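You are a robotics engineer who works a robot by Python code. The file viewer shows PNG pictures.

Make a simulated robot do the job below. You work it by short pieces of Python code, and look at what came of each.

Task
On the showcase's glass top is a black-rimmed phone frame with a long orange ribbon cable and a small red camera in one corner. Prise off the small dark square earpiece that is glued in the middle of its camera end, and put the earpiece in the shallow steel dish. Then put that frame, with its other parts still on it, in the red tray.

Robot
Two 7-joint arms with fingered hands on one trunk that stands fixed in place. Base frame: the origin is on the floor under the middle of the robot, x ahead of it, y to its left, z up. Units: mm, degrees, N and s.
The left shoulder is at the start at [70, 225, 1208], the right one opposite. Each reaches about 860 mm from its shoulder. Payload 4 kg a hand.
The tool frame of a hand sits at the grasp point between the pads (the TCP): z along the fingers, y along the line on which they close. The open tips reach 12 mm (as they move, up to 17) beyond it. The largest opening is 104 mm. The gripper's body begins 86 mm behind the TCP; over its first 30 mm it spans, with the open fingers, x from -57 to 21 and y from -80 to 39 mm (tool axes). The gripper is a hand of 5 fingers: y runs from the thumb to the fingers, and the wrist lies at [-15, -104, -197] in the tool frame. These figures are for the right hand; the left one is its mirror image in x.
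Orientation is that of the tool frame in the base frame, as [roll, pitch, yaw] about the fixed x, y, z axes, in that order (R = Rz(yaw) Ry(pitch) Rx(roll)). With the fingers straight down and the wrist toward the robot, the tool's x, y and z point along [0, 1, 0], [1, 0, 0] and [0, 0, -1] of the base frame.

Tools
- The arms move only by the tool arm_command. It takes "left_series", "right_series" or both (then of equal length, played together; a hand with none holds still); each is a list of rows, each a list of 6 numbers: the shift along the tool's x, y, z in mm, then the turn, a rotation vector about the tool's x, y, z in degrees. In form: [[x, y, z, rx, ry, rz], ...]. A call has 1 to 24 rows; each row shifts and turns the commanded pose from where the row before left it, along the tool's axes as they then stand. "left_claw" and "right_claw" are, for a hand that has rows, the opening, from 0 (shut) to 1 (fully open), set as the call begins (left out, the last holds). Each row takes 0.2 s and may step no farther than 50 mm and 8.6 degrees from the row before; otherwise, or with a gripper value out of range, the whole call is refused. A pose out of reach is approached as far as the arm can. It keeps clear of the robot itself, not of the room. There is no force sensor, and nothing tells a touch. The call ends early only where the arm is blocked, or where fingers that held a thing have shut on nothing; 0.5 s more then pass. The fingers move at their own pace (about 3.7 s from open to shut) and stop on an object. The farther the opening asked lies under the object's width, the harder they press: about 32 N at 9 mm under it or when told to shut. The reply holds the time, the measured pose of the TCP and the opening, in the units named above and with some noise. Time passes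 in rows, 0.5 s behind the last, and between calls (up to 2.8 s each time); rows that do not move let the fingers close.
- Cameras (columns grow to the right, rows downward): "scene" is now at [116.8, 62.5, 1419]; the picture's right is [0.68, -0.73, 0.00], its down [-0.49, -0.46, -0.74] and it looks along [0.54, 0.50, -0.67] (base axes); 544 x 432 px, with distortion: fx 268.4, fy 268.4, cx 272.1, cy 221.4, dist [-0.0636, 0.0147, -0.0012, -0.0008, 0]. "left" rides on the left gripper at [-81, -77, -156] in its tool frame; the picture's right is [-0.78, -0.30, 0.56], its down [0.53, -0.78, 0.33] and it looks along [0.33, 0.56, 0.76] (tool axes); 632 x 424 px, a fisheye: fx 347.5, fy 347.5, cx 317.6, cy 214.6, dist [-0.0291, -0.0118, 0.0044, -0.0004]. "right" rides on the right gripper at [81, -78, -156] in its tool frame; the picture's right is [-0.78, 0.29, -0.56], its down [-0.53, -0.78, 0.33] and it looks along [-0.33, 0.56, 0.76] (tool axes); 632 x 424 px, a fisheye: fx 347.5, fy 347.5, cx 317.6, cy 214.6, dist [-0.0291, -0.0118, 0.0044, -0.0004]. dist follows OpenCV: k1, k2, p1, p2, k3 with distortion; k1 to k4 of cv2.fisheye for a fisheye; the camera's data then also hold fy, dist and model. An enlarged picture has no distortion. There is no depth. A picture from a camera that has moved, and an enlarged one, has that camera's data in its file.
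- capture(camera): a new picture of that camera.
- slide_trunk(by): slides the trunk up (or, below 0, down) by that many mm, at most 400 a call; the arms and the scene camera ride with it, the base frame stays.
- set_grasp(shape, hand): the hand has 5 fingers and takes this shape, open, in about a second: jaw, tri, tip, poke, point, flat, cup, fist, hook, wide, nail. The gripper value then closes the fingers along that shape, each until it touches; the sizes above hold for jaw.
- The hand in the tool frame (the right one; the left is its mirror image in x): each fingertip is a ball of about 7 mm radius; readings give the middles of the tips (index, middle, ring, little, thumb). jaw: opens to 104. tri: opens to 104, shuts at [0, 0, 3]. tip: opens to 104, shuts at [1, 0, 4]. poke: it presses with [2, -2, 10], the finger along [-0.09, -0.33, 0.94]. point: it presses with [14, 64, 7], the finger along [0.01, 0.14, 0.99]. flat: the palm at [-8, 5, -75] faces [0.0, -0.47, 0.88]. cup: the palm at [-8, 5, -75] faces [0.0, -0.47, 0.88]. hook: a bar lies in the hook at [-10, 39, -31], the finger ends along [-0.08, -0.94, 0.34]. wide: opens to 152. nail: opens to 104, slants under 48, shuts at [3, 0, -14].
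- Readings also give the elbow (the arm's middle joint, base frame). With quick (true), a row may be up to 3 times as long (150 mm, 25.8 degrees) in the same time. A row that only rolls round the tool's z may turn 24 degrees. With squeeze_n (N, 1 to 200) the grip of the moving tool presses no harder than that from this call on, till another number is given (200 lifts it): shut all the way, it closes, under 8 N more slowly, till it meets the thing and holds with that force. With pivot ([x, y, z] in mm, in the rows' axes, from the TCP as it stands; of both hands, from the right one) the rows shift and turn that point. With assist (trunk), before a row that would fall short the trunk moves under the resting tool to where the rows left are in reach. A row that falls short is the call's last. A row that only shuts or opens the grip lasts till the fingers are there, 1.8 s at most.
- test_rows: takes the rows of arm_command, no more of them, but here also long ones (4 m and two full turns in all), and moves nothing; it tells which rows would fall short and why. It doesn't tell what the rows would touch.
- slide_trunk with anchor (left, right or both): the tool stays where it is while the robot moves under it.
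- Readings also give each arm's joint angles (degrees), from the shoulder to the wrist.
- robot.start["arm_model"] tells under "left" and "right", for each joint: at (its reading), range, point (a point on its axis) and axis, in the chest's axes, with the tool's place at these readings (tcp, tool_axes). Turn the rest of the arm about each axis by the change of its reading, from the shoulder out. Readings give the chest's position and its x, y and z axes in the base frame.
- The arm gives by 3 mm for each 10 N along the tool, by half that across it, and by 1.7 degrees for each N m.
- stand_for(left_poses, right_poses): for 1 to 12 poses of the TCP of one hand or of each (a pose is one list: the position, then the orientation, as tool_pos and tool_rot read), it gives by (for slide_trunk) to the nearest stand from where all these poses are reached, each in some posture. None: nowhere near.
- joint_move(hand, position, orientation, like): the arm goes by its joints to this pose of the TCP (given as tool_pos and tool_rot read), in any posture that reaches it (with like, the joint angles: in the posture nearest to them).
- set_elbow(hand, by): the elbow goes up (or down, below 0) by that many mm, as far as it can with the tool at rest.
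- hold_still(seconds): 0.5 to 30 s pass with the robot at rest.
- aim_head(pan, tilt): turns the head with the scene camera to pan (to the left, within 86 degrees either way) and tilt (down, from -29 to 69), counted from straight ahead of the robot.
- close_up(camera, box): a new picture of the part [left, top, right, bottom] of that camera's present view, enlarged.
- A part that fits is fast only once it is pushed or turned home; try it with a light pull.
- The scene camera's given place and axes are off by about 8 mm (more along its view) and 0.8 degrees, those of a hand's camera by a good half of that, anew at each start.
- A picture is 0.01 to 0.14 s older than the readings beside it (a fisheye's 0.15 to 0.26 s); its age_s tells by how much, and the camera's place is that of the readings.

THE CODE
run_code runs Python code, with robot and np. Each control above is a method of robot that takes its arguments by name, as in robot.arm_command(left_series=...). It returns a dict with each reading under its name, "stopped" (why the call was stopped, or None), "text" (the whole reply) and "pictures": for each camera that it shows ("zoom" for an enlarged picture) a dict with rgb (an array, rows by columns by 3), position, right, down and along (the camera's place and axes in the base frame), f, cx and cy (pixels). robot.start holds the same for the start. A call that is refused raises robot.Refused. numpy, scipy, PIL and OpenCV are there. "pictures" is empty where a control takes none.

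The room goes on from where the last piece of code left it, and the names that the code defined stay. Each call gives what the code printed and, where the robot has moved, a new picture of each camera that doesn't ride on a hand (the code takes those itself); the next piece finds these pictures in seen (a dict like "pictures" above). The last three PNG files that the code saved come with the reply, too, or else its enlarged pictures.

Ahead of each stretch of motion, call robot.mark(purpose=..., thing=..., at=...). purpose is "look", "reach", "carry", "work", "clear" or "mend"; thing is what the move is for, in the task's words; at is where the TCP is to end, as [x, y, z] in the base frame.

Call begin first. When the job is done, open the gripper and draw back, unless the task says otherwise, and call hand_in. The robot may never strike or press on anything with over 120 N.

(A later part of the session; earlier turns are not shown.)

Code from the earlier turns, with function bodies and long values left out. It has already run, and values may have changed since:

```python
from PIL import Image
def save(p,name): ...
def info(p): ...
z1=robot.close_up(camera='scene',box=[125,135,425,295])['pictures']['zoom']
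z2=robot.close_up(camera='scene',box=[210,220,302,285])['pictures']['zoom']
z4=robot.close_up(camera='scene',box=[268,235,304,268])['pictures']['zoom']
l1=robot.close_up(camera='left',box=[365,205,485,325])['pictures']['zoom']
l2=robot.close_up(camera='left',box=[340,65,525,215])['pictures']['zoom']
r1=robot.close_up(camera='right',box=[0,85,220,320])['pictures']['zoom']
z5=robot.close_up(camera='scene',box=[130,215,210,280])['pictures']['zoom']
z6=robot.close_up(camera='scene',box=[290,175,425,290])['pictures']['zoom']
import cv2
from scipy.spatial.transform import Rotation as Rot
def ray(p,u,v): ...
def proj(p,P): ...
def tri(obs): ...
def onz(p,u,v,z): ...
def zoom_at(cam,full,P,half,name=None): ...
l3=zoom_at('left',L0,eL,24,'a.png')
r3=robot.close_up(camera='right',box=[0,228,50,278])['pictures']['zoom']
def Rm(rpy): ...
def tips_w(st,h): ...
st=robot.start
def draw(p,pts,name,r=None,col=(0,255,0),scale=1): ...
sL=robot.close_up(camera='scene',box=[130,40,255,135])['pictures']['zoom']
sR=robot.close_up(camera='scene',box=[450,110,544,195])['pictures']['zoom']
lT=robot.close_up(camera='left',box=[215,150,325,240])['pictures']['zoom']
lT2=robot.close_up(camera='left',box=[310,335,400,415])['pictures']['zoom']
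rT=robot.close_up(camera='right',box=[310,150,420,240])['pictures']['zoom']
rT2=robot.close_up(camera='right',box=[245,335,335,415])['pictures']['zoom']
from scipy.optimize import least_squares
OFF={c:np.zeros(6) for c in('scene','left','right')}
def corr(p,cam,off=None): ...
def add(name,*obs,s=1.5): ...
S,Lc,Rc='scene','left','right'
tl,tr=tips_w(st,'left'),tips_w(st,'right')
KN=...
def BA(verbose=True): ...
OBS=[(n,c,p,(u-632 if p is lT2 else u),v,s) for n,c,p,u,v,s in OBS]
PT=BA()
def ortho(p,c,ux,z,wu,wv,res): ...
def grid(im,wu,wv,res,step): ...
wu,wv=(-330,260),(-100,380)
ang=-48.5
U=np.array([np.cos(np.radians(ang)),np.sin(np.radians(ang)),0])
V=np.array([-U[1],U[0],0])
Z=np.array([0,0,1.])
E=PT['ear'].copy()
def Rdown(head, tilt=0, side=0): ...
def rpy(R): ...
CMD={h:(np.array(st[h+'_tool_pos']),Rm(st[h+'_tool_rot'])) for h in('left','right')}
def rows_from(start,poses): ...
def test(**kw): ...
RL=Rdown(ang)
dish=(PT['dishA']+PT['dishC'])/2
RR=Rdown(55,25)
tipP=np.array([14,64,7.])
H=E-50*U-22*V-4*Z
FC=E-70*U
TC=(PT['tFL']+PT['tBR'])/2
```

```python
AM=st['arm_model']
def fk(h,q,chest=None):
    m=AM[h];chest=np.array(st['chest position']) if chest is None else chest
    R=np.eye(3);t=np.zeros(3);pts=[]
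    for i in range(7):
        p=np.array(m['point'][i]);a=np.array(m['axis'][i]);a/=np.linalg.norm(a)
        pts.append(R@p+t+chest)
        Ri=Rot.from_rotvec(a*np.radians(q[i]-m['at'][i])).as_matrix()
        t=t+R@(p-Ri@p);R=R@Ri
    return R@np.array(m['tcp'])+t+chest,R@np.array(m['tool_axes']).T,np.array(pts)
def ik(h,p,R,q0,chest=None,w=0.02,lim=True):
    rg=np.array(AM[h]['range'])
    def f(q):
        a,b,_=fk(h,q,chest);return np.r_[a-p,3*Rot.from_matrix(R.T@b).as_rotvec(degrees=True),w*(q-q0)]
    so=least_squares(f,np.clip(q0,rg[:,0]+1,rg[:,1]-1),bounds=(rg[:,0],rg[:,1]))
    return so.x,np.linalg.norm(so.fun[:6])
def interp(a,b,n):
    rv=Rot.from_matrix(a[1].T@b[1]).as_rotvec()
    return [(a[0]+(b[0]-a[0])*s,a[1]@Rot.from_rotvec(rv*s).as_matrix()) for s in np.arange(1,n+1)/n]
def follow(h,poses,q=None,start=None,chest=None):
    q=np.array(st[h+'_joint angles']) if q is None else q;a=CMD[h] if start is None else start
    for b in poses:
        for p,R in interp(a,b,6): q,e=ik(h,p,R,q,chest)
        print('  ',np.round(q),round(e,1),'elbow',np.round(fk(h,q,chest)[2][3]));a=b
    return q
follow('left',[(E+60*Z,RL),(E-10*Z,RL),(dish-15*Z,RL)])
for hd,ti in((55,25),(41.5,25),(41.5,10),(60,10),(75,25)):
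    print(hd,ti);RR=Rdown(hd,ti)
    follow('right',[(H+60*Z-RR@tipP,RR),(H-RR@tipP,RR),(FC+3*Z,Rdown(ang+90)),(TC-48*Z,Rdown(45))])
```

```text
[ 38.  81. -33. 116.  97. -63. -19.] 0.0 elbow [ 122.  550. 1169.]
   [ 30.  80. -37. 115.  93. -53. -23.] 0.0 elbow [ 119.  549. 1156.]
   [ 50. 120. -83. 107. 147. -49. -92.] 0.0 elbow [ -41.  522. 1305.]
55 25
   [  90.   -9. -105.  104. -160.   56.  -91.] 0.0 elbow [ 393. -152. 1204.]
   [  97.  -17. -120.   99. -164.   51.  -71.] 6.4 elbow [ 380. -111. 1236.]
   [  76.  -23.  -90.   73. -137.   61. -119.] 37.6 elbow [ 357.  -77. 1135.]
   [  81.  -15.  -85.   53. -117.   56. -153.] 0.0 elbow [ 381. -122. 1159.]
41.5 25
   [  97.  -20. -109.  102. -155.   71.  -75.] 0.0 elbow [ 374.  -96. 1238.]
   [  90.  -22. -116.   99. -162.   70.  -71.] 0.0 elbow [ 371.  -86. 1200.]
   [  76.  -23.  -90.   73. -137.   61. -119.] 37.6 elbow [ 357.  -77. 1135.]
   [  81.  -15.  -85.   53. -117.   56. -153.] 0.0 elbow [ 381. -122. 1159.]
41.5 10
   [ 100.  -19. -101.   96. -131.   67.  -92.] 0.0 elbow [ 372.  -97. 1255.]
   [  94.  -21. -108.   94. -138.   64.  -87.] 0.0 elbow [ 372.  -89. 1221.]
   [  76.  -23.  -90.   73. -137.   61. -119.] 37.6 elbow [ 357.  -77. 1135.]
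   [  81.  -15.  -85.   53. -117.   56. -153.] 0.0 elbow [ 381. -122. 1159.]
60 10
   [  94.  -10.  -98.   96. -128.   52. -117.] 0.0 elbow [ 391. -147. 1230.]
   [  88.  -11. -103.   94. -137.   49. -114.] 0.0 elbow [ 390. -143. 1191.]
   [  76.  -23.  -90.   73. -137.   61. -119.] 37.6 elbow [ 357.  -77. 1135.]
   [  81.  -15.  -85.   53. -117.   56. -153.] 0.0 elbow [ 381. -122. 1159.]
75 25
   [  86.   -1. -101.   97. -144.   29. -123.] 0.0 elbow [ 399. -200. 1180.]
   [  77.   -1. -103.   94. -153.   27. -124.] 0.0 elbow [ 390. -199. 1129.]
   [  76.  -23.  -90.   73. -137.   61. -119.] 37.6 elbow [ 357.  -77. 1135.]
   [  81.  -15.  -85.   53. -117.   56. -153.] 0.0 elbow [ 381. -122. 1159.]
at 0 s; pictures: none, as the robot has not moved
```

```python
robot.mark(purpose='reach',thing='earpiece',at=[float(x) for x in E])
r=robot.set_grasp(shape='nail',hand='left')
r=robot.set_grasp(shape='point',hand='right');print(r['text'])
st1=r
L1=robot.capture(camera='left')['pictures']['left'];R1=robot.capture(camera='right')['pictures']['right']
Image.fromarray(np.hstack([L1['rgb'],R1['rgb']])).save('a.png')
print(info(L1),info(R1))
save(robot.close_up(camera='scene',box=[420,20,544,200])['pictures']['zoom'],'b.png')
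```

```text
time_s: 2.5
left_tool_pos: [308.6, 360.9, 1307.5]
left_tool_rot: [-180.0, 0.1, 90.0]
left_gripper_width: 103.9
left_shape: nail
left_fingertips: [[-1.2, 58.8, 1.4], [8.8, -3.5, -46.7], [24.8, -6.8, -54.8], [36.4, -7.9, -62.6], [0.1, -60.4, 1.5]]
left_joint angles: [39.6, 114.9, 12.9, 119.0, 119.1, -90.7, 31.4]
left_elbow: [-6.6, 521.5, 1329.7]
right_tool_pos: [508.6, 67.3, 1258.6]
right_tool_rot: [-179.9, 0.0, 90.0]
right_gripper_width: 0.0
right_shape: point
right_fingertips: [[14.4, 63.0, -1.9], [-9.7, -7.9, -52.3], [-24.6, -10.3, -58.3], [-38.0, -10.7, -61.0], [17.4, 33.9, -26.6]]
right_joint angles: [120.6, 6.7, -82.3, 84.7, -97.0, 96.3, -102.8]
right_elbow: [355.5, -243.0, 1377.7]
trunk travel left (down, up): [-703.0, 237.0]
chest position: [0.3, 1.2, 1208.5]
chest axes: [[1.0, 0.0, 0.0], [0.0, 1.0, -0.0002], [0.0, 0.0002, 1.0]]
head pan, tilt: [43.0, 42.4]
{'position': [230.9, 278.9, 1462.6], 'right': [-0.2964, -0.7758, -0.5572], 'down': [-0.7774, 0.5348, -0.3311], 'along': [0.5549, 0.335, -0.7615], 'f': 347.5, 'cx': 317.6, 'cy': 214.6, 'fy': 347.5, 'dist': [-0.0291, -0.0118, 0.0044, -0.0004], 'model': 'fisheye', 'age_s': 0.19} {'position': [431.4, 148.7, 1413.7], 'right': [0.2982, -0.7753, 0.5568], 'down': [-0.7769, -0.5361, -0.3303], 'along': [0.5546, -0.3341, -0.7621], 'f': 347.5, 'cx': 317.6, 'cy': 214.6, 'fy': 347.5, 'dist': [-0.0291, -0.0118, 0.0044, -0.0004], 'model': 'fisheye', 'age_s': 0.235}
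at 2 s; pictures: scene, a.png, b.png
```

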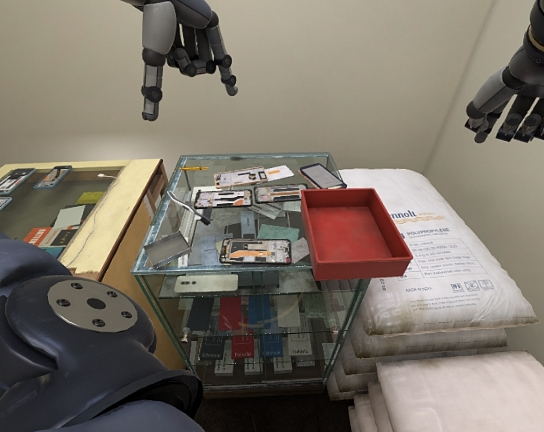

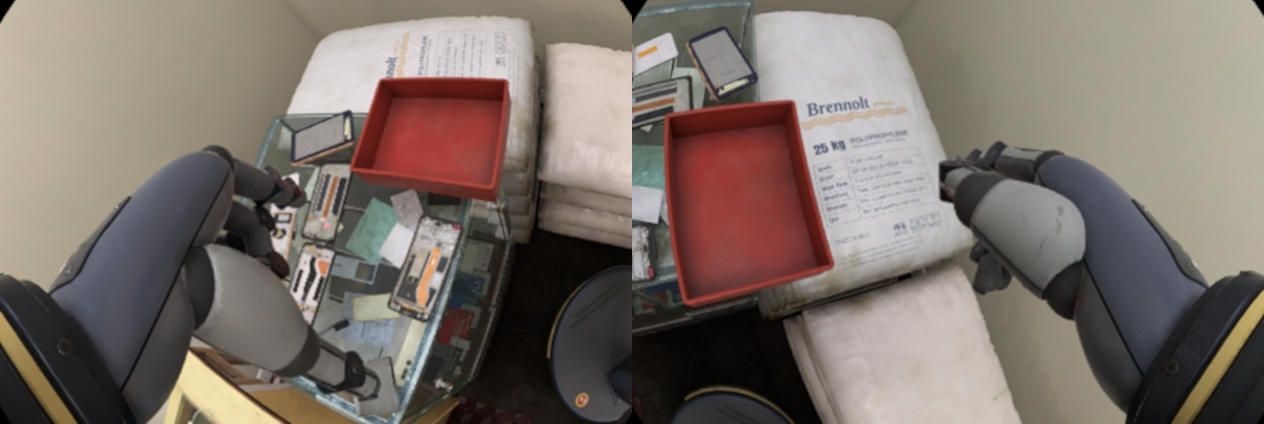

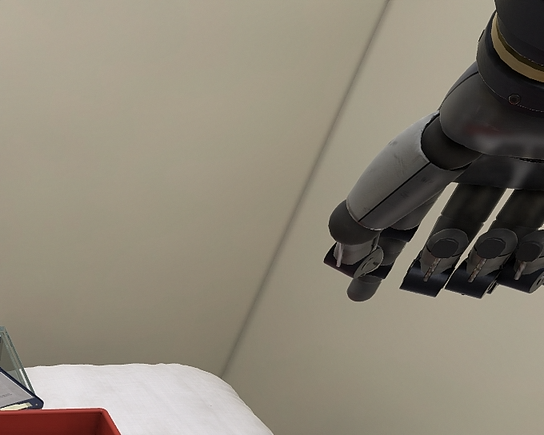

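```python
from scipy.interpolate import CubicSpline, PchipInterpolator
def path(start,wps,n,ease=True):
    P=[start]+list(wps)
    rv=np.array([Rot.from_matrix(start[1].T@p[1]).as_rotvec(degrees=True) for p in P]);xs=np.array([p[0] for p in P],float)
    d=np.r_[0,np.cumsum([max(np.linalg.norm(xs[i+1]-xs[i]),5.5*np.linalg.norm(rv[i+1]-rv[i]),1e-3) for i in range(len(P)-1)])];d/=d[-1]
    f=PchipInterpolator(d,np.c_[xs,rv]);t=np.arange(1,n+1)/n
    if ease:
        w=np.minimum(1,np.minimum(np.arange(n)+.7,n-np.arange(n)-.3)/max(1,n/4));t=np.cumsum(w)/w.sum()
    return [(y[:3],start[1]@Rot.from_rotvec(y[3:],degrees=True).as_matrix()) for y in f(t)]
LAST={}
def show(r):
    print('stopped:',r['stopped'],'t',r['time_s'])
    for h in('left','right'):
        p=np.array(r[h+'_tool_pos'])
        print(h,p,r[h+'_tool_rot'],'w',r[h+'_gripper_width'],'err',p-CMD[h][0],'rot err',Rot.from_matrix(CMD[h][1].T@Rm(r[h+'_tool_rot'])).as_rotvec(degrees=True),'\n   q',r[h+'_joint angles'],'\n   tips',r[h+'_fingertips'])
    print('chest',r['chest position'])
    ex=[l for l in r['text'].split('\n') if not l.startswith(('left_','right_','time_s','trunk travel','chest','head pan'))]
    if ex: print(ex)
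def play(left=None,right=None,**kw):
    a={}
    if left is not None:a['left_series']=rows_from(CMD['left'],left)
    if right is not None:a['right_series']=rows_from(CMD['right'],right)
    r=robot.arm_command(**a,**kw)
    if left is not None:CMD['left']=left[-1]
    if right is not None:CMD['right']=right[-1]
    LAST['r']=r;show(r);return r
def go(n,left=None,right=None,ease=True,**kw):
    return play(None if left is None else path(CMD['left'],left,n,ease),None if right is None else path(CMD['right'],right,n,ease),**kw)
def W(u,v,z): return E+u*U+v*V+z*Z
def uvz(P): return (np.array(P)-E)@np.c_[U,V,Z]
ballR=np.array([14.4,63,-1.9])
for hd,ti in((41.5,20),(45,20),(45,23)):
    RR=Rdown(hd,ti)
    def rp(u,v,z): return (W(u,v,z)-RR@ballR,RR)
    test(right=path(CMD['right'],[rp(20,-120,105)],14)+[rp(-41,-60,50),rp(-41,-24,20),rp(-41,-24,-6)],left=path(CMD['left'],[(W(0,0,60),RL)],14)+[(W(0,0,10),RL),(W(0,0,0),RL),(W(0,0,-10),RL)])
    follow('right',[rp(20,-120,105),rp(-41,-24,3)])
```

```text
every row is in reach
left fingertips at the last pose, as now bent (base frame): [[492.0, 276.0, 943.0], [458.0, 329.0, 992.0], [468.0, 342.0, 1000.0], [476.0, 350.0, 1007.0], [414.0, 365.0, 943.0]]
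right fingertips at the last pose, as now bent (base frame): [[409.0, 335.0, 946.0], [361.0, 261.0, 970.0], [368.0, 247.0, 976.0], [375.0, 236.0, 978.0], [378.0, 313.0, 961.0]]
   [ 101.   -2. -101.  127. -147.   78.  -79.] 0.0 elbow [ 394. -195. 1267.]
   [  88.  -19. -112.   98. -156.   68.  -79.] 0.0 elbow [ 377. -102. 1193.]
every row is in reach
left fingertips at the last pose, as now bent (base frame): [[492.0, 276.0, 943.0], [458.0, 329.0, 992.0], [468.0, 342.0, 1000.0], [476.0, 350.0, 1007.0], [414.0, 365.0, 943.0]]
right fingertips at the last pose, as now bent (base frame): [[409.0, 335.0, 946.0], [366.0, 259.0, 970.0], [374.0, 245.0, 976.0], [382.0, 234.0, 978.0], [380.0, 312.0, 960.0]]
   [  99.    1. -101.  128. -148.   75.  -83.] 0.0 elbow [ 397. -211. 1258.]
   [  87.  -16. -110.   99. -158.   64.  -84.] 0.0 elbow [ 382. -117. 1184.]
every row is in reach
left fingertips at the last pose, as now bent (base frame): [[492.0, 276.0, 943.0], [458.0, 329.0, 992.0], [468.0, 342.0, 1000.0], [476.0, 350.0, 1007.0], [414.0, 365.0, 943.0]]
right fingertips at the last pose, as now bent (base frame): [[409.0, 335.0, 946.0], [365.0, 258.0, 965.0], [373.0, 244.0, 971.0], [380.0, 233.0, 973.0], [379.0, 311.0, 958.0]]
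   [  98.    1. -103.  129. -153.   76.  -81.] 0.0 elbow [ 398. -211. 1252.]
   [  86.  -16. -112.   99. -163.   65.  -81.] 0.0 elbow [ 382. -117. 1178.]
at 2 s; pictures: scene
```

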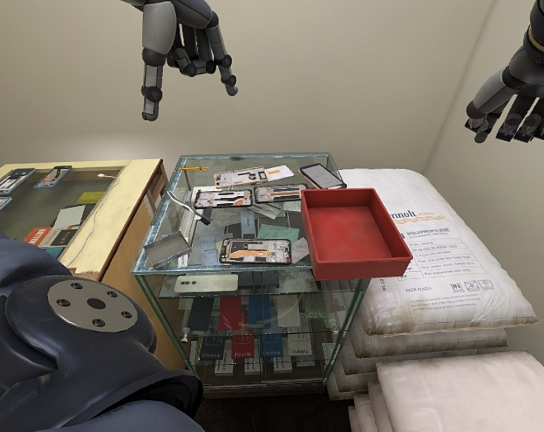

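```python
RR=Rdown(43,20)
def rp(u,v,z): return (W(u,v,z)-RR@ballR,RR)
robot.mark(purpose='reach',thing='earpiece',at=[float(x) for x in W(0,0,55)])
r=go(16,left=[(W(-3,0,55),RL)],right=[rp(35,-120,105)],left_claw=0.16)
def snap():
    d={c:robot.capture(camera=c)['pictures'][c] for c in('scene','left','right')};return d
F2=snap()
Image.fromarray(np.hstack([F2['left']['rgb'],F2['right']['rgb']])).save('a.png')
zl=zoom_at('left',corr(F2['left'],Lc),W(0,0,25),70,'b.png')
zr=zoom_at('right',corr(F2['right'],Rc),W(0,0,35),55,'c.png')
```

```text
stopped: None t 6.2
left [ 451.5  321.2 1008.8] [-179.8, 0.0, 41.6] w 17.0 err [-0.01 -0.76  0.8 ] rot err [ 0.2 -0.  -0.1] 
   q [42.0, 82.6, -38.9, 116.3, 98.5, -60.4, -20.1] 
   tips [[-3.4, 15.4, -14.6], [8.8, -3.5, -46.7], [24.8, -6.8, -54.8], [36.4, -7.9, -62.6], [-3.3, -16.3, -14.4]]
right [ 354.5  163.8 1034.2] [159.8, 0.0, 132.9] w 96.0 err [ 0.68  0.28 -0.47] rot err [-0.2  -0.03  0.09] 
   q [100.6, 2.2, -101.6, 127.8, -147.8, 74.7, -81.4] 
   tips [[13.1, 61.8, 0.5], [-10.1, -7.6, -57.3], [-24.7, -9.1, -62.3], [-37.5, -9.5, -67.2], [17.5, 30.4, -26.6]]
chest [0.4, 1.2, 1208.5]
["left joints allow a turn about the tool's z of: [170.0, -160.0]", "right joints allow a turn about the tool's z of: [80.0, -90.0]"]
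at 6 s; pictures: scene, a.png, b.png, c.png
```

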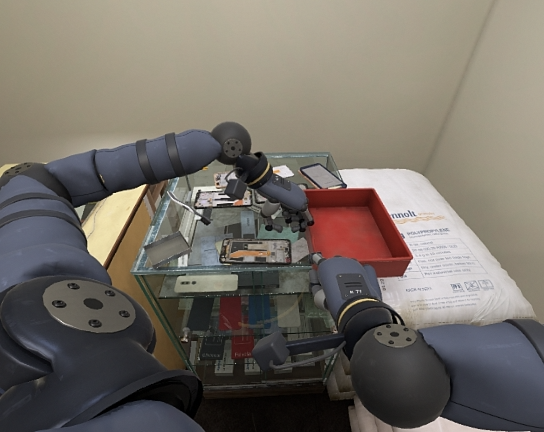

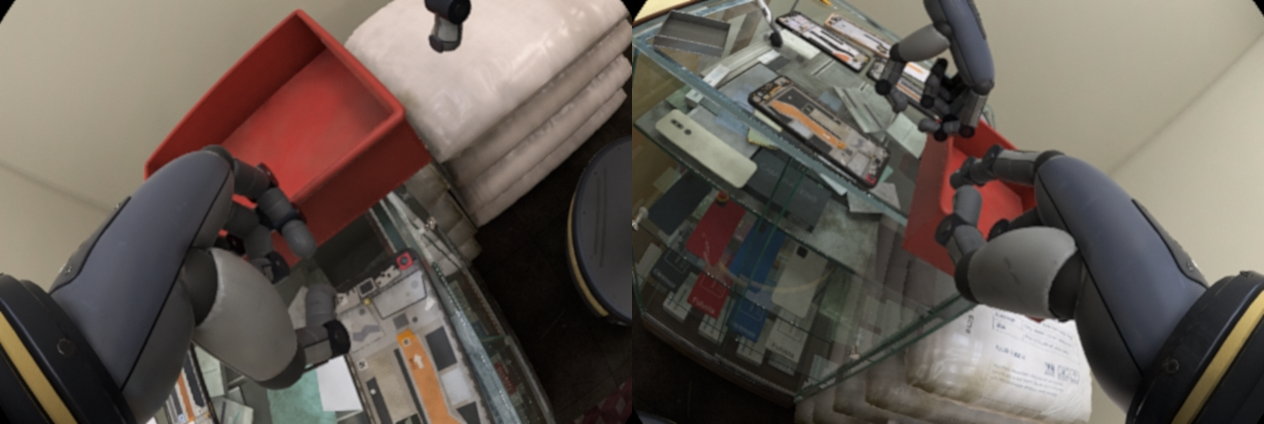

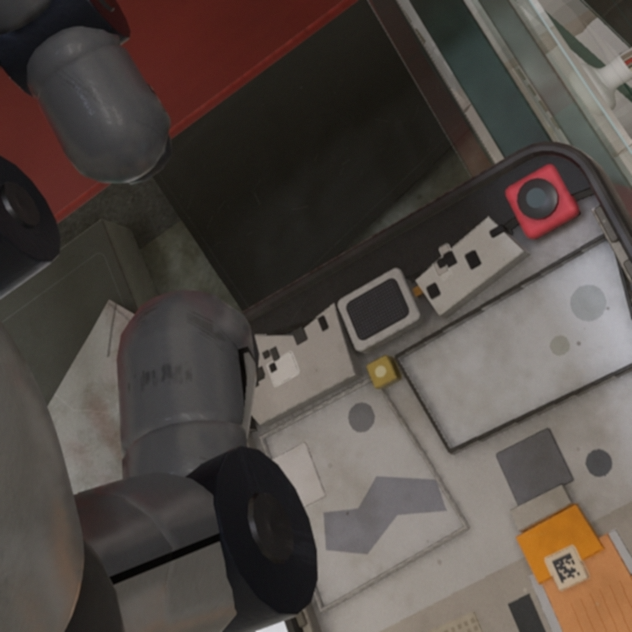

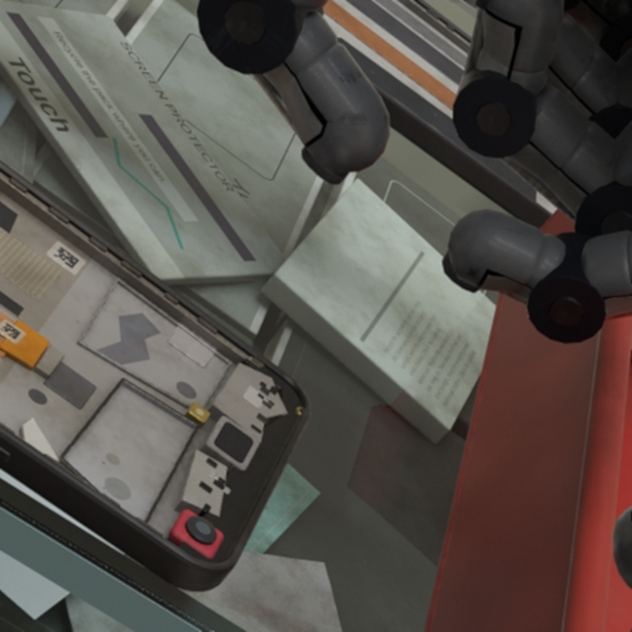

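```python
st2=LAST['r']
zl2=zoom_at('left',corr(F2['left'],Lc),W(-3,-8,0),52,None)
zr2=zoom_at('right',corr(F2['right'],Rc),W(-5,-5,0),25,None)
Image.fromarray(np.hstack([zl2['rgb'],zr2['rgb']])).save('a.png')
t2=tips_w(st2,'left');mid=(t2[0]+t2[4])/2
zl3=zoom_at('left',corr(F2['left'],Lc),mid,52,None)
zr3=zoom_at('right',corr(F2['right'],Rc),mid,40,None)
def gam(im,g=.6): return (255*(im/255.)**g).astype(np.uint8)
Image.fromarray(gam(np.hstack([draw(corr(zl3,Lc),t2[[0,4]],None,7),draw(corr(zr3,Rc),t2[[0,4]],None,7)]))).save('b.png')
zs3=zoom_at('scene',corr(F2['scene'],S),mid,25,None)
Image.fromarray(gam(draw(corr(zs3,S),t2[[0,4]],None,7,scale=2))).save('c.png')
print(info(zl2),info(zr2),info(zs3),sep='\n')
```

```text
{'position': [338.9, 325.6, 1163.3], 'right': [-0.7789, -0.2924, -0.5548], 'down': [-0.1161, 0.9366, -0.3307], 'along': [0.6163, -0.1931, -0.7635], 'f': 1891.2, 'cx': -48.4, 'cy': -116.8, 'age_s': 0.194}
{'position': [207.1, 139.2, 1153.6], 'right': [0.5914, -0.511, 0.6238], 'down': [-0.0878, -0.8098, -0.58], 'along': [0.8016, 0.2883, -0.5238], 'f': 2357.6, 'cx': 855.1, 'cy': 673.4, 'age_s': 0.239}
{'position': [116.8, 62.4, 1419.0], 'right': [0.6818, -0.7316, 0.0], 'down': [-0.4931, -0.4596, -0.7386], 'along': [0.5404, 0.5036, -0.6741], 'f': 2330.6, 'cx': 141.8, 'cy': 159.7, 'age_s': 0.038}
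at 6 s; pictures: a.png, b.png, c.png
```

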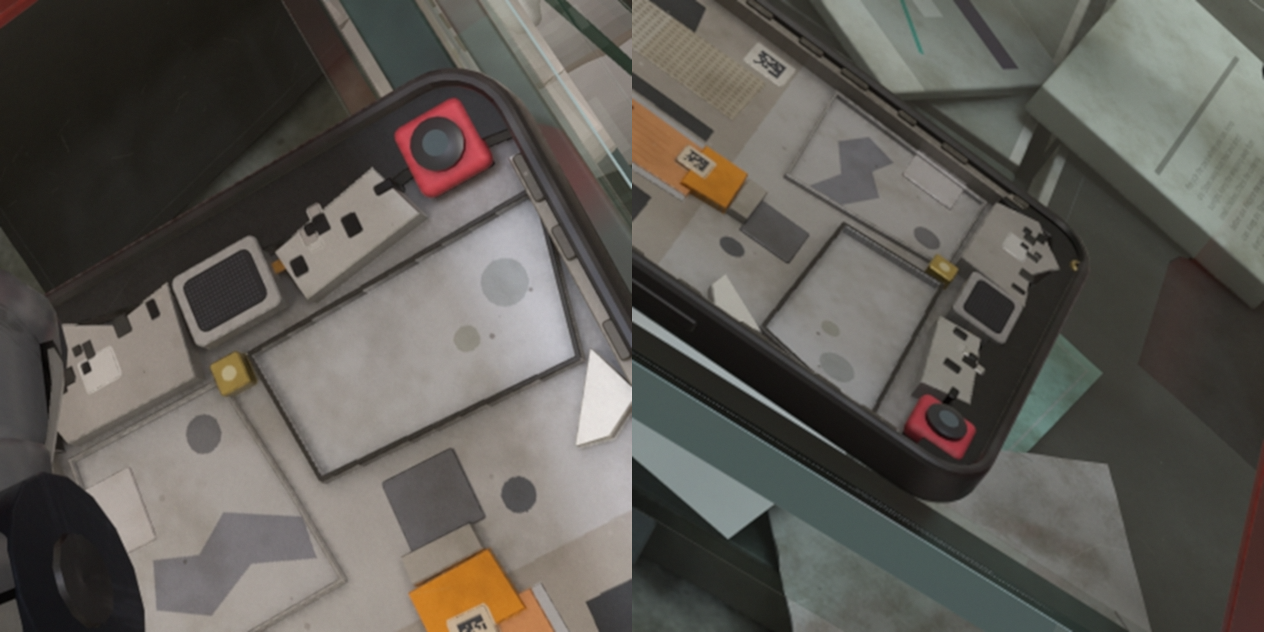

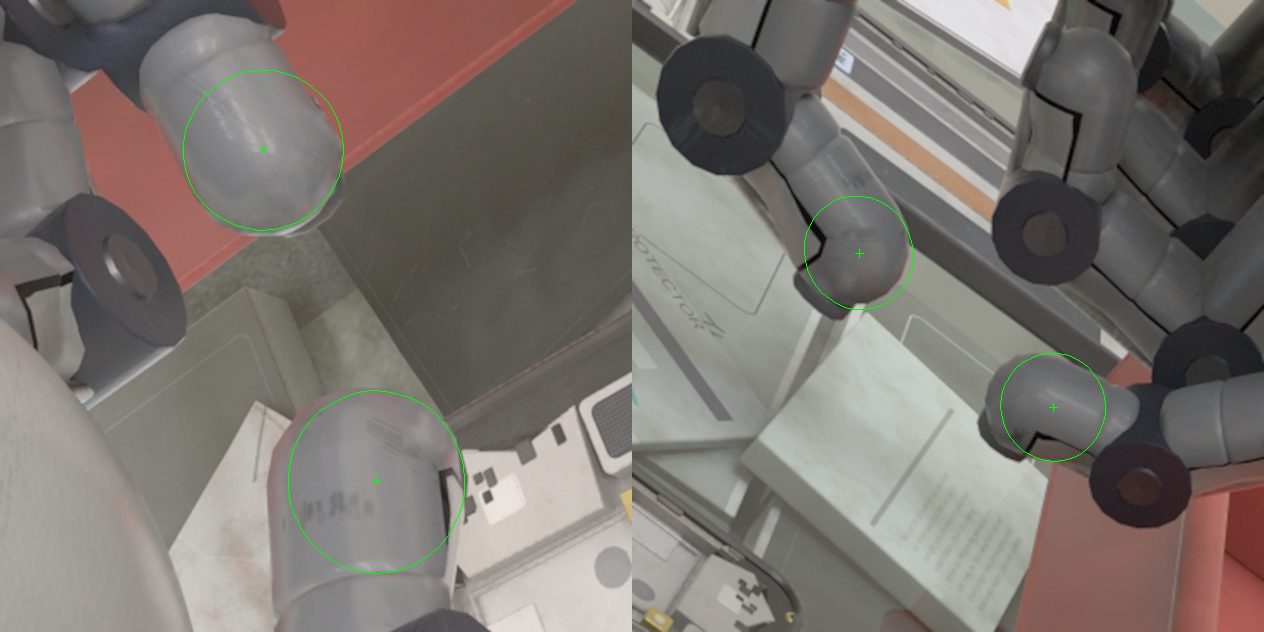

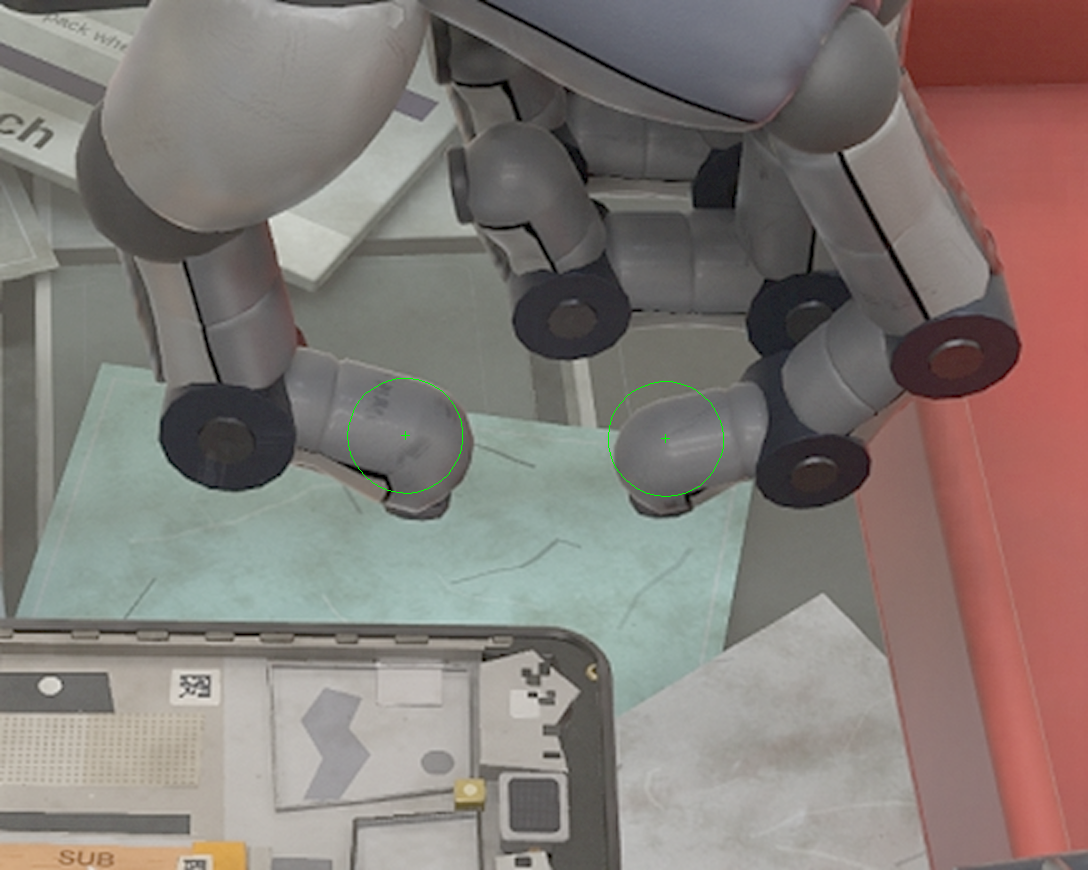

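```python
def crop(p,box,k,g=.7):
    im=gam(p['rgb'][box[1]:box[3],box[0]:box[2]],g);im=cv2.resize(im,None,fx=k,fy=k,interpolation=cv2.INTER_CUBIC)
    step=10 if k>=5 else 20
    for x in range(-(-box[0]//step)*step,box[2],step):
        X=int((x-box[0]+.5)*k);cv2.line(im,(X,0),(X,6),(0,255,0),1);cv2.putText(im,str(x),(X-10,17),0,.35,(0,255,0),1)
        for y in range(-(-box[1]//step)*step,box[3],step): cv2.circle(im,(X,int((y-box[1]+.5)*k)),1,(0,255,0),-1)
    for y in range(-(-box[1]//step)*step,box[3],step):
        Y=int((y-box[1]+.5)*k);cv2.putText(im,str(y),(1,Y+4),0,.35,(0,255,0),1)
    return im
Image.fromarray(crop(zl2,[120,170,380,410],4)).save('a.png')
Image.fromarray(crop(zr2,[270,190,470,400],5)).save('b.png')
Image.fromarray(crop(z4,[190,110,370,290],5)).save('c.png')
add('ear',(Lc,zl2,225,290),(Rc,zr2,990-632,305))
add('cam',(Lc,zl2,436,143),(Rc,zr2,946-632,420))
add('brass',(Lc,zl2,229,373),(Rc,zr2,944-632,266))
add('screw',(Rc,zr2,1077-632,266))
add('dot1',(Lc,zl2,203.5,433.5),(Rc,zr2,926.5-632,237.5))
add('dot2',(Lc,zl2,505,282),(Rc,zr2,836.5-632,366.5))
add('dot3',(Lc,zl2,519,494),(Rc,zr2,731.5-632,246))
add('dot4',(Lc,zl2,467,338.5),(Rc,zr2,830-632,328.5),(S,z4,182,300),(Rc,r3,89,419),(Lc,l3,392,420))
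PT=BA()
```

```text
scene [1.53 2.72 8.12 0.74 0.59 0.41] [1.84 1.36 0.84 0.14 0.21 0.13]
left [-3.07  1.08  6.4  -0.04  0.13  0.5 ] [0.58 0.78 1.04 0.15 0.08 0.17]
right [ 1.98 -1.34  1.76 -0.56  0.13  0.08] [0.81 1.09 1.23 0.2  0.15 0.1 ]
rms 0.543647112667687
brass [449.18 328.15 954.17] [0.73 0.5  0.67]
btn [334.68 402.64 956.07] [1.06 1.05 1.87]
cam [430.19 297.09 956.55] [0.67 0.46 0.63]
dishA [302.51 477.55 963.91] [1.36 1.93 3.11]
dishB [216.63 496.93 963.67] [1.24 2.16 3.14]
dishC [230.9  563.21 964.26] [1.45 2.83 3.52]
dot1 [451.51 335.76 952.05] [0.74 0.51 0.68]
dot2 [420.7  310.02 952.34] [0.68 0.48 0.63]
dot3 [414.05 331.25 952.48] [0.72 0.51 0.66]
dot4 [423.33 317.01 952.32] [0.7  0.48 0.64]
ear [451.65 319.13 955.85] [0.71 0.49 0.66]
screw [476.39 329.19 954.82] [0.77 0.55 0.73]
tBL [ 598.33  391.67 1008.25] [2.72 2.27 3.52]
tBR [ 731.82  256.68 1008.38] [5.15 1.78 4.63]
tFL [ 429.27  222.25 1008.52] [1.24 1.   2.55]
tFR [ 561.84   89.29 1009.38] [2.47 1.21 3.1 ]
tfloorBR [733.9  257.33 947.92] [3.93 1.5  3.97]
wdot [377.69 413.14 953.08] [1.19 1.07 1.92]
wdot2 [426.56 384.06 952.28] [1.24 0.93 1.87]
at 6 s; pictures: a.png, b.png, c.png
```

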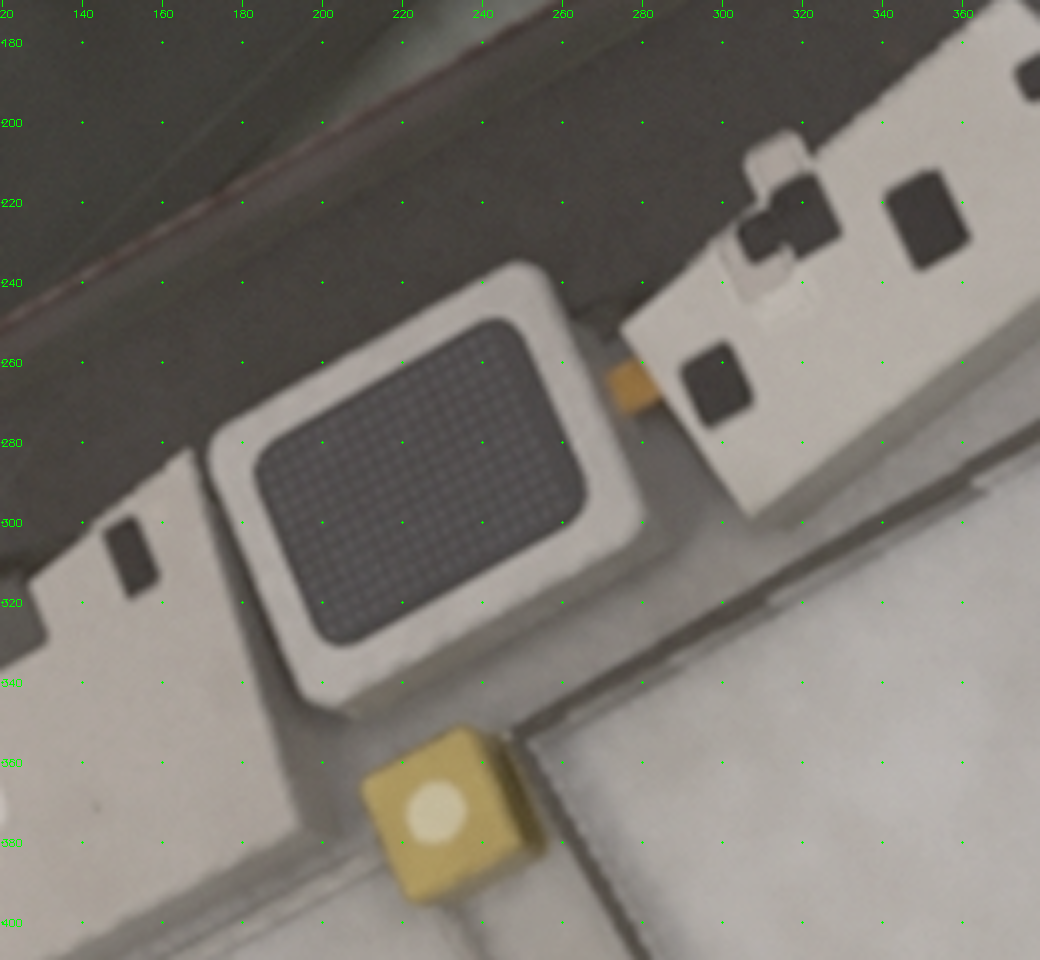

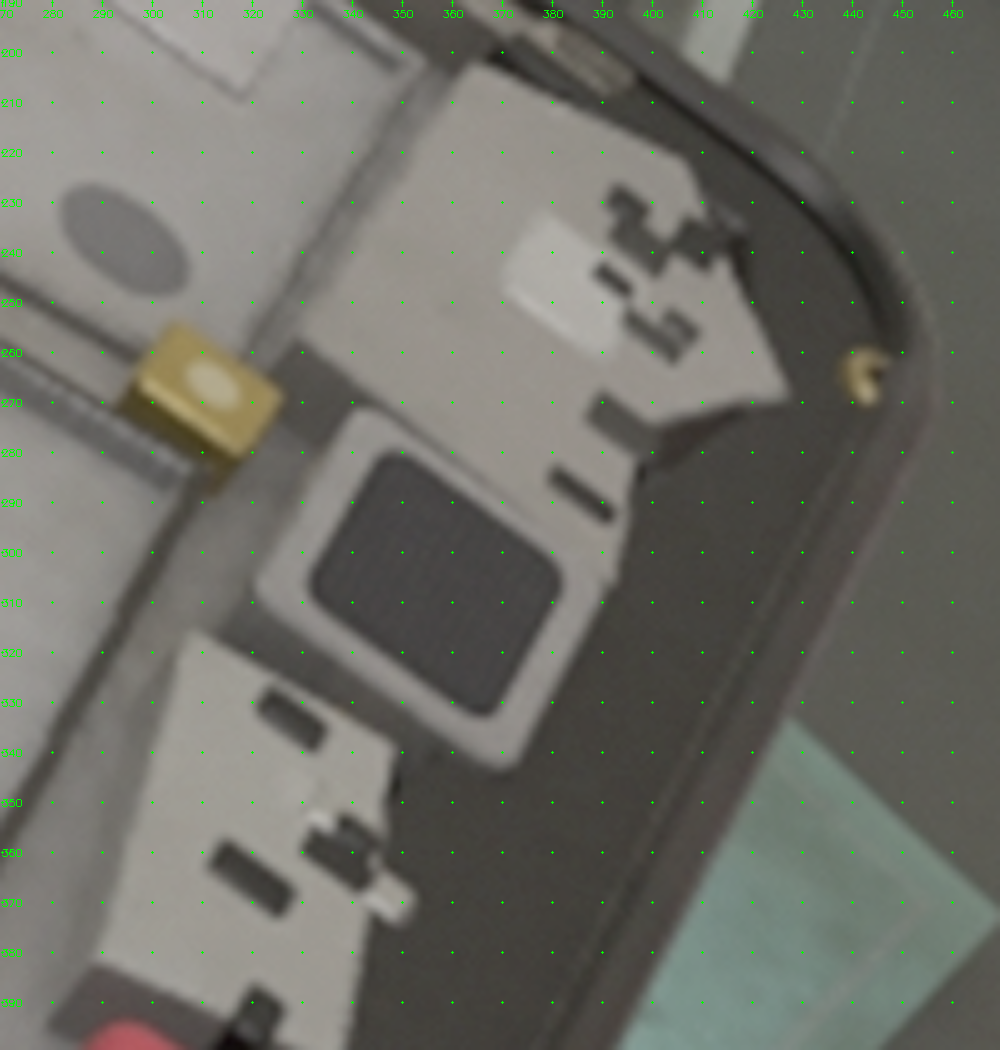

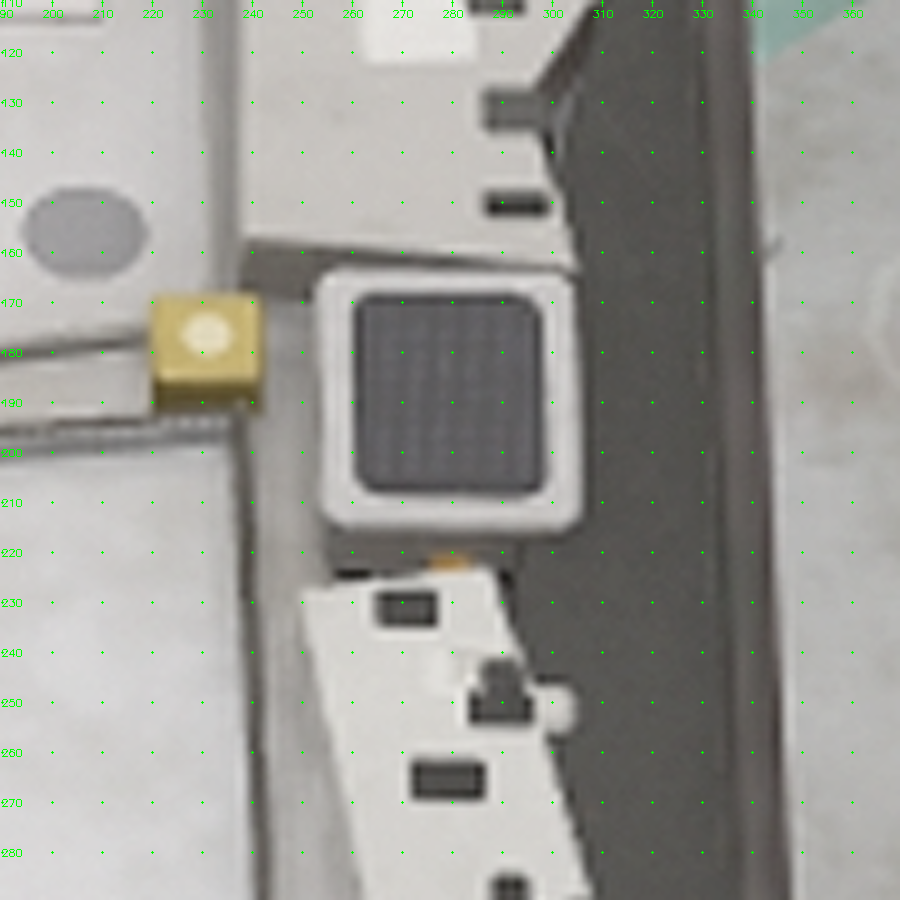

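```python
E=PT['ear'].copy()
cl,cr,cs=corr(zl2,Lc),corr(zr2,Rc),corr(z4,S)
for n,o in {'ear':[(cl,224.5,290),(cr,356.5,306.5),(cs,279.5,188)],
 'boardF corner1':[(cl,307.5,299),(cr,307.5,315.5),(cs,249.5,227.5)],
 'boardF corner2':[(cl,274.5,251.5),(cr,349,338),(cs,288,222.5)],
 'boardB corner1':[(cl,194.5,376.5),(cr,329.5,258),(cs,238,157)],
 'boardB corner2':[(cl,167,281.5),(cr,393,306),(cs,305,163.5)],
 'chip':[(cl,298.5,265.5),(cr,328,333.5),(cs,271,231)],
 'chip2':[(cl,351,224),(cr,320,365),(cs,279,265)],
 'brass':[(cl,228.5,372.5),(cr,312,267),(cs,231,176.5)],
 'ear c1':[(cl,280,301),(cr,321,308),(cs,255.5,214)],
 'ear c2':[(cl,251,235),(cr,371,343.5),(cs,305,214)],
 'ear c3':[(cl,171.5,281),(cr,391,305),(cs,303,164.5)],
 'ear c4':[(cl,199,346),(cr,342,271),(cs,254.5,164.5)],
 }.items():
    X,e=tri(o);print(n,uvz(X),e)
print('plate',uvz(PT['dot1']),uvz(PT['dot2']),uvz(PT['dot3']),'cam',uvz(PT['cam']),'screw',uvz(PT['screw']))
wu,wv=(-25,20),(-45,45)
for zz in (-1.5,):
    Image.fromarray(np.hstack([grid(gam(ortho(p,E,U[:2],E[2]+zz,wu,wv,.1),.5),wu,wv,.1,5) for p in(cl,cr,corr(r3,Rc))])).save('a.png')
zr4=zoom_at('right',corr(F2['right'],Rc),mid-4*Z,28,None)
zs4=zoom_at('scene',corr(F2['scene'],S),mid-4*Z,15,None)
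Image.fromarray(crop(zr4,[40,120,600,520],2,.5)).save('b.png')
Image.fromarray(crop(zs4,[20,80,540,330],2,.5)).save('c.png')
print(uvz(t2[0]),uvz(t2[4]))
```

```text
ear [-0.05  0.09 -0.22] [0.1, 0.2, 0.1]
boardF corner1 [-5.51 -8.58 -0.77] [0.0, 0.0, 0.1]
boardF corner2 [ 1.2  -7.41 -0.62] [0.1, 0.1, 0.0]
boardB corner1 [-6.97  8.24 -1.26] [0.1, 0.2, 0.3]
boardB corner2 [ 4.64  6.6  -0.75] [0.1, 0.1, 0.0]
chip [-1.72 -9.36 -0.71] [0.1, 0.1, 0.1]
chip2 [ -0.57 -17.22  -0.56] [0.1, 0.1, 0.1]
brass [-8.34  4.27 -1.86] [0.1, 0.1, 0.1]
ear c1 [-4.39 -5.66 -0.36] [0.1, 0.1, 0.1]
ear c2 [ 4.25 -5.7  -0.32] [0.1, 0.1, 0.1]
ear c3 [ 4.25  5.89 -0.31] [0.1, 0.1, 0.1]
ear c4 [-4.34  5.85 -0.4 ] [0.1, 0.2, 0.1]
plate [-12.55  10.91  -3.8 ] [-13.69 -29.22  -3.51] [-34.   -20.13  -3.37] cam [  2.29 -30.68   0.7 ] screw [ 8.86 25.19 -1.03]
[13.81 -2.12 67.5 ] [-17.9   -2.07  67.41]
at 6 s; pictures: a.png, b.png, c.png
```

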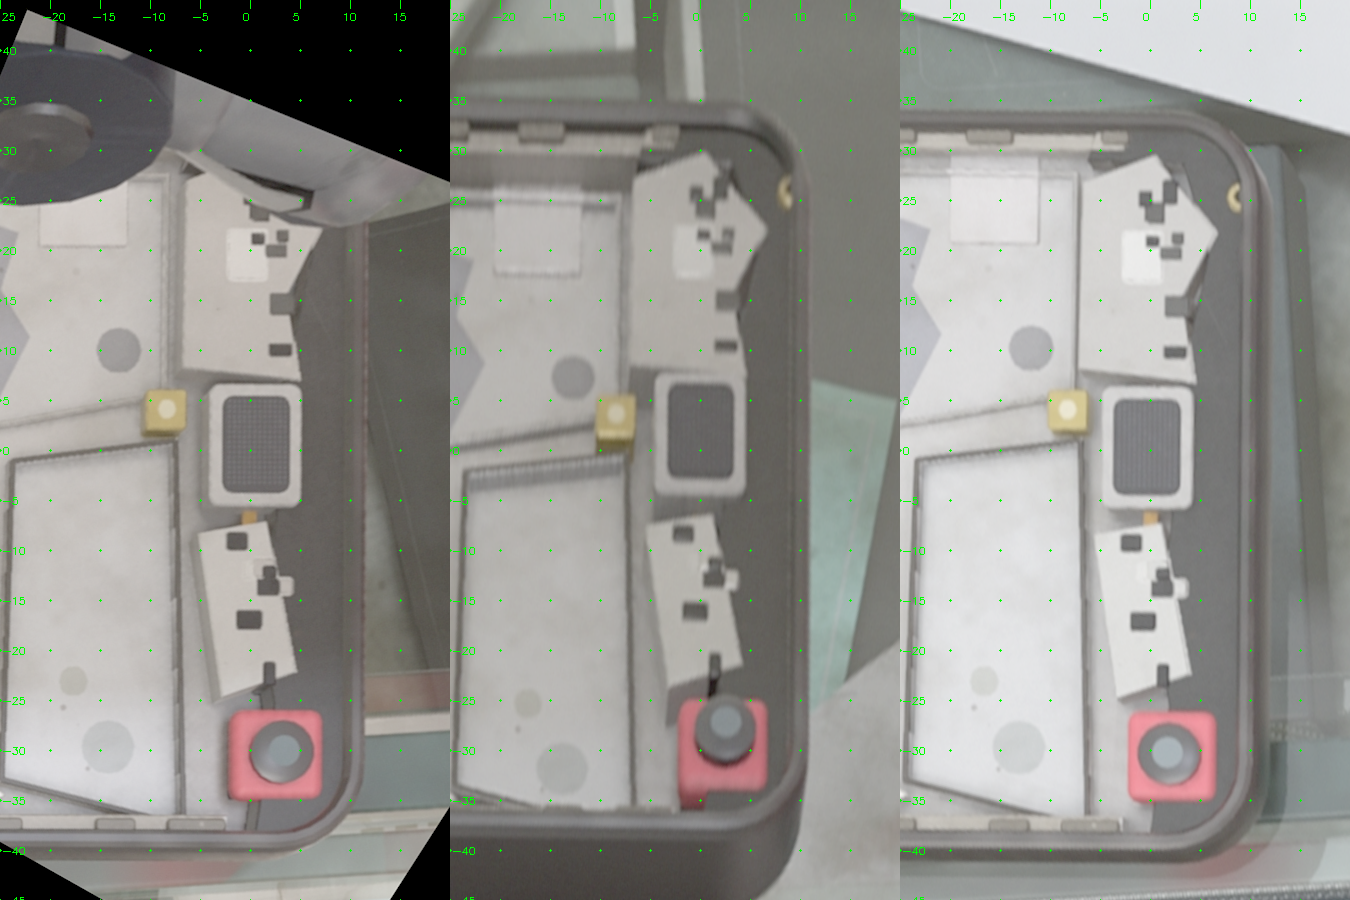

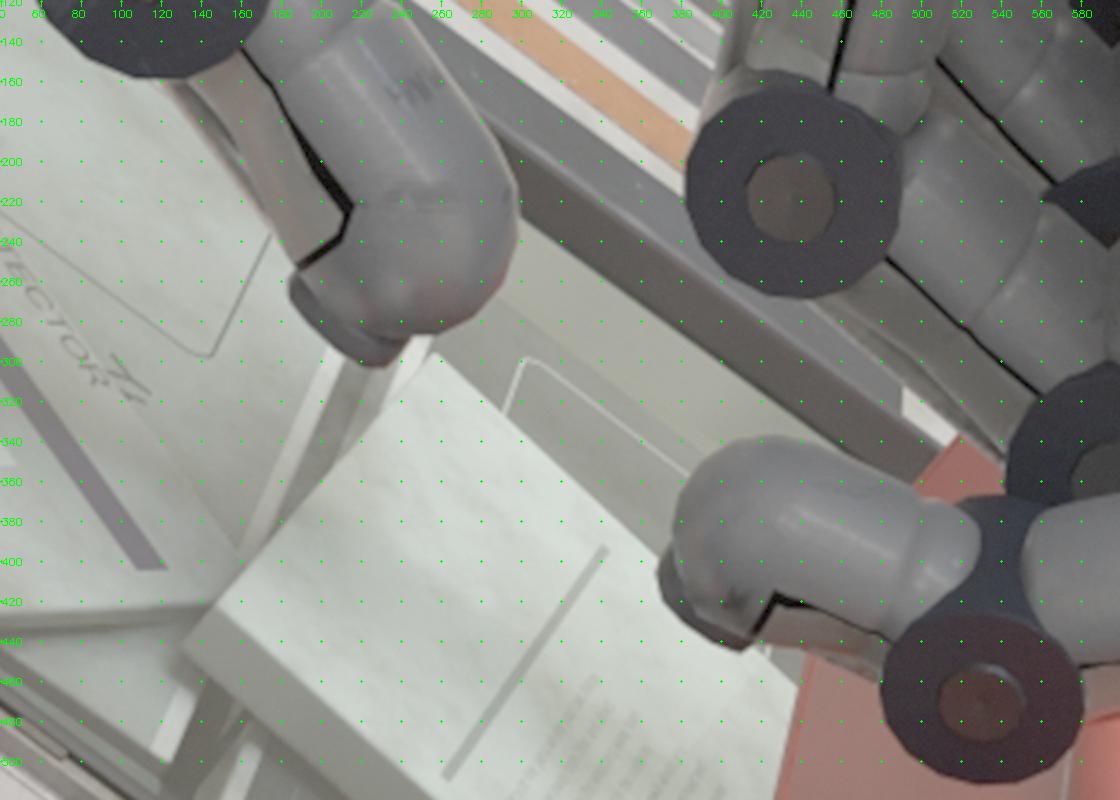

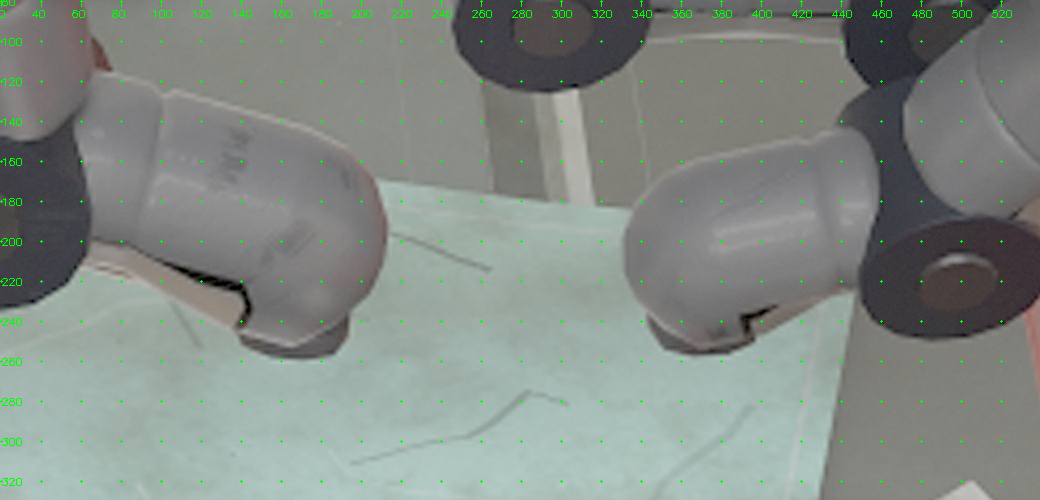

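```python
cl3,cr4,cs4=corr(zl3,Lc),corr(zr4,Rc),corr(zs4,S)
def fit_ball(obs,X0,r0):
    def f(x):
        r=[]
        for p,pts in obs:
            for u,v in pts:
                o,d=ray(p,u,v);w=x[:3]-o;r.append(np.linalg.norm(w-d*(w@d))-x[3])
        return r
    so=least_squares(f,np.r_[X0,r0]);return so.x[:3],so.x[3],np.std(so.fun)
bi=fit_ball([(cl3,[(195,190),(220,220),(255,233),(335,185),(342,150)]),(cr4,[(376,385),(380,362),(398,342),(420,337)]),(cs4,[(331,202),(336,180),(352,163),(337,225)])],t2[0],6.5)
bt=fit_ball([(cl3,[(290,422),(320,396),(370,388),(420,402),(445,424)]),(cr4,[(298,230),(293,255),(275,278),(252,286)]),(cs4,[(213,195),(208,170),(190,150),(206,222)])],t2[4],7.5)
for b,t in((bi,t2[0]),(bt,t2[4])): print(uvz(b[0]),b[1:],'read',uvz(t),'diff',uvz(b[0])-uvz(t))
def nailpts(c,sg,sl,al,do,rad,th):
    a=sg*U*np.cos(np.radians(sl))-Z*np.sin(np.radians(sl));d=-sg*U*np.sin(np.radians(sl))-Z*np.cos(np.radians(sl))
    t=np.linspace(0,2*np.pi,33);return [c+al*a+(do+k*th/2)*d+rad*(np.outer(np.cos(t),a)+np.outer(np.sin(t),V)) for k in(-1,1)]
def over(p,curves,box,k,g=.5):
    im=cv2.resize(gam(p['rgb'][box[1]:box[3],box[0]:box[2]],g),None,fx=k,fy=k,interpolation=cv2.INTER_CUBIC)
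    for c in curves:
        q=(proj(p,c)-box[:2]+.5)*k-.5;cv2.polylines(im,[np.round(q*16).astype(np.int32)],False,(0,255,0),1,cv2.LINE_AA,4)
    return im
cv=nailpts(bi[0],-1,22,2.8,6.2,4.0,1.6)+nailpts(bt[0],1,22,2.8,7.0,4.2,1.6)
Image.fromarray(over(cr4,cv,[160,170,480,470],3)).save('a.png');Image.fromarray(over(cs4,cv,[100,120,440,290],3)).save('b.png');Image.fromarray(over(cl3,cv,[140,40,520,600],2)).save('c.png')
print([uvz(c[0]) for c in cv])
```

```text
[13.93 -1.05 64.83] (np.float64(7.011660084402591), np.float64(0.22428362421223616)) read [13.81 -2.12 67.5 ] diff [ 0.13  1.07 -2.66]
[-18.57  -0.2   65.67] (np.float64(8.174724238999515), np.float64(0.28135385620265696)) read [-17.9   -2.07  67.41] diff [-0.67  1.87 -1.74]
[array([ 9.65, -1.05, 57.28]), array([10.25, -1.05, 55.8 ]), array([-14.4,  -0.2,  57.3]), array([-15.  ,  -0.2 ,  55.82])]
at 6 s; pictures: a.png, b.png, c.png
```

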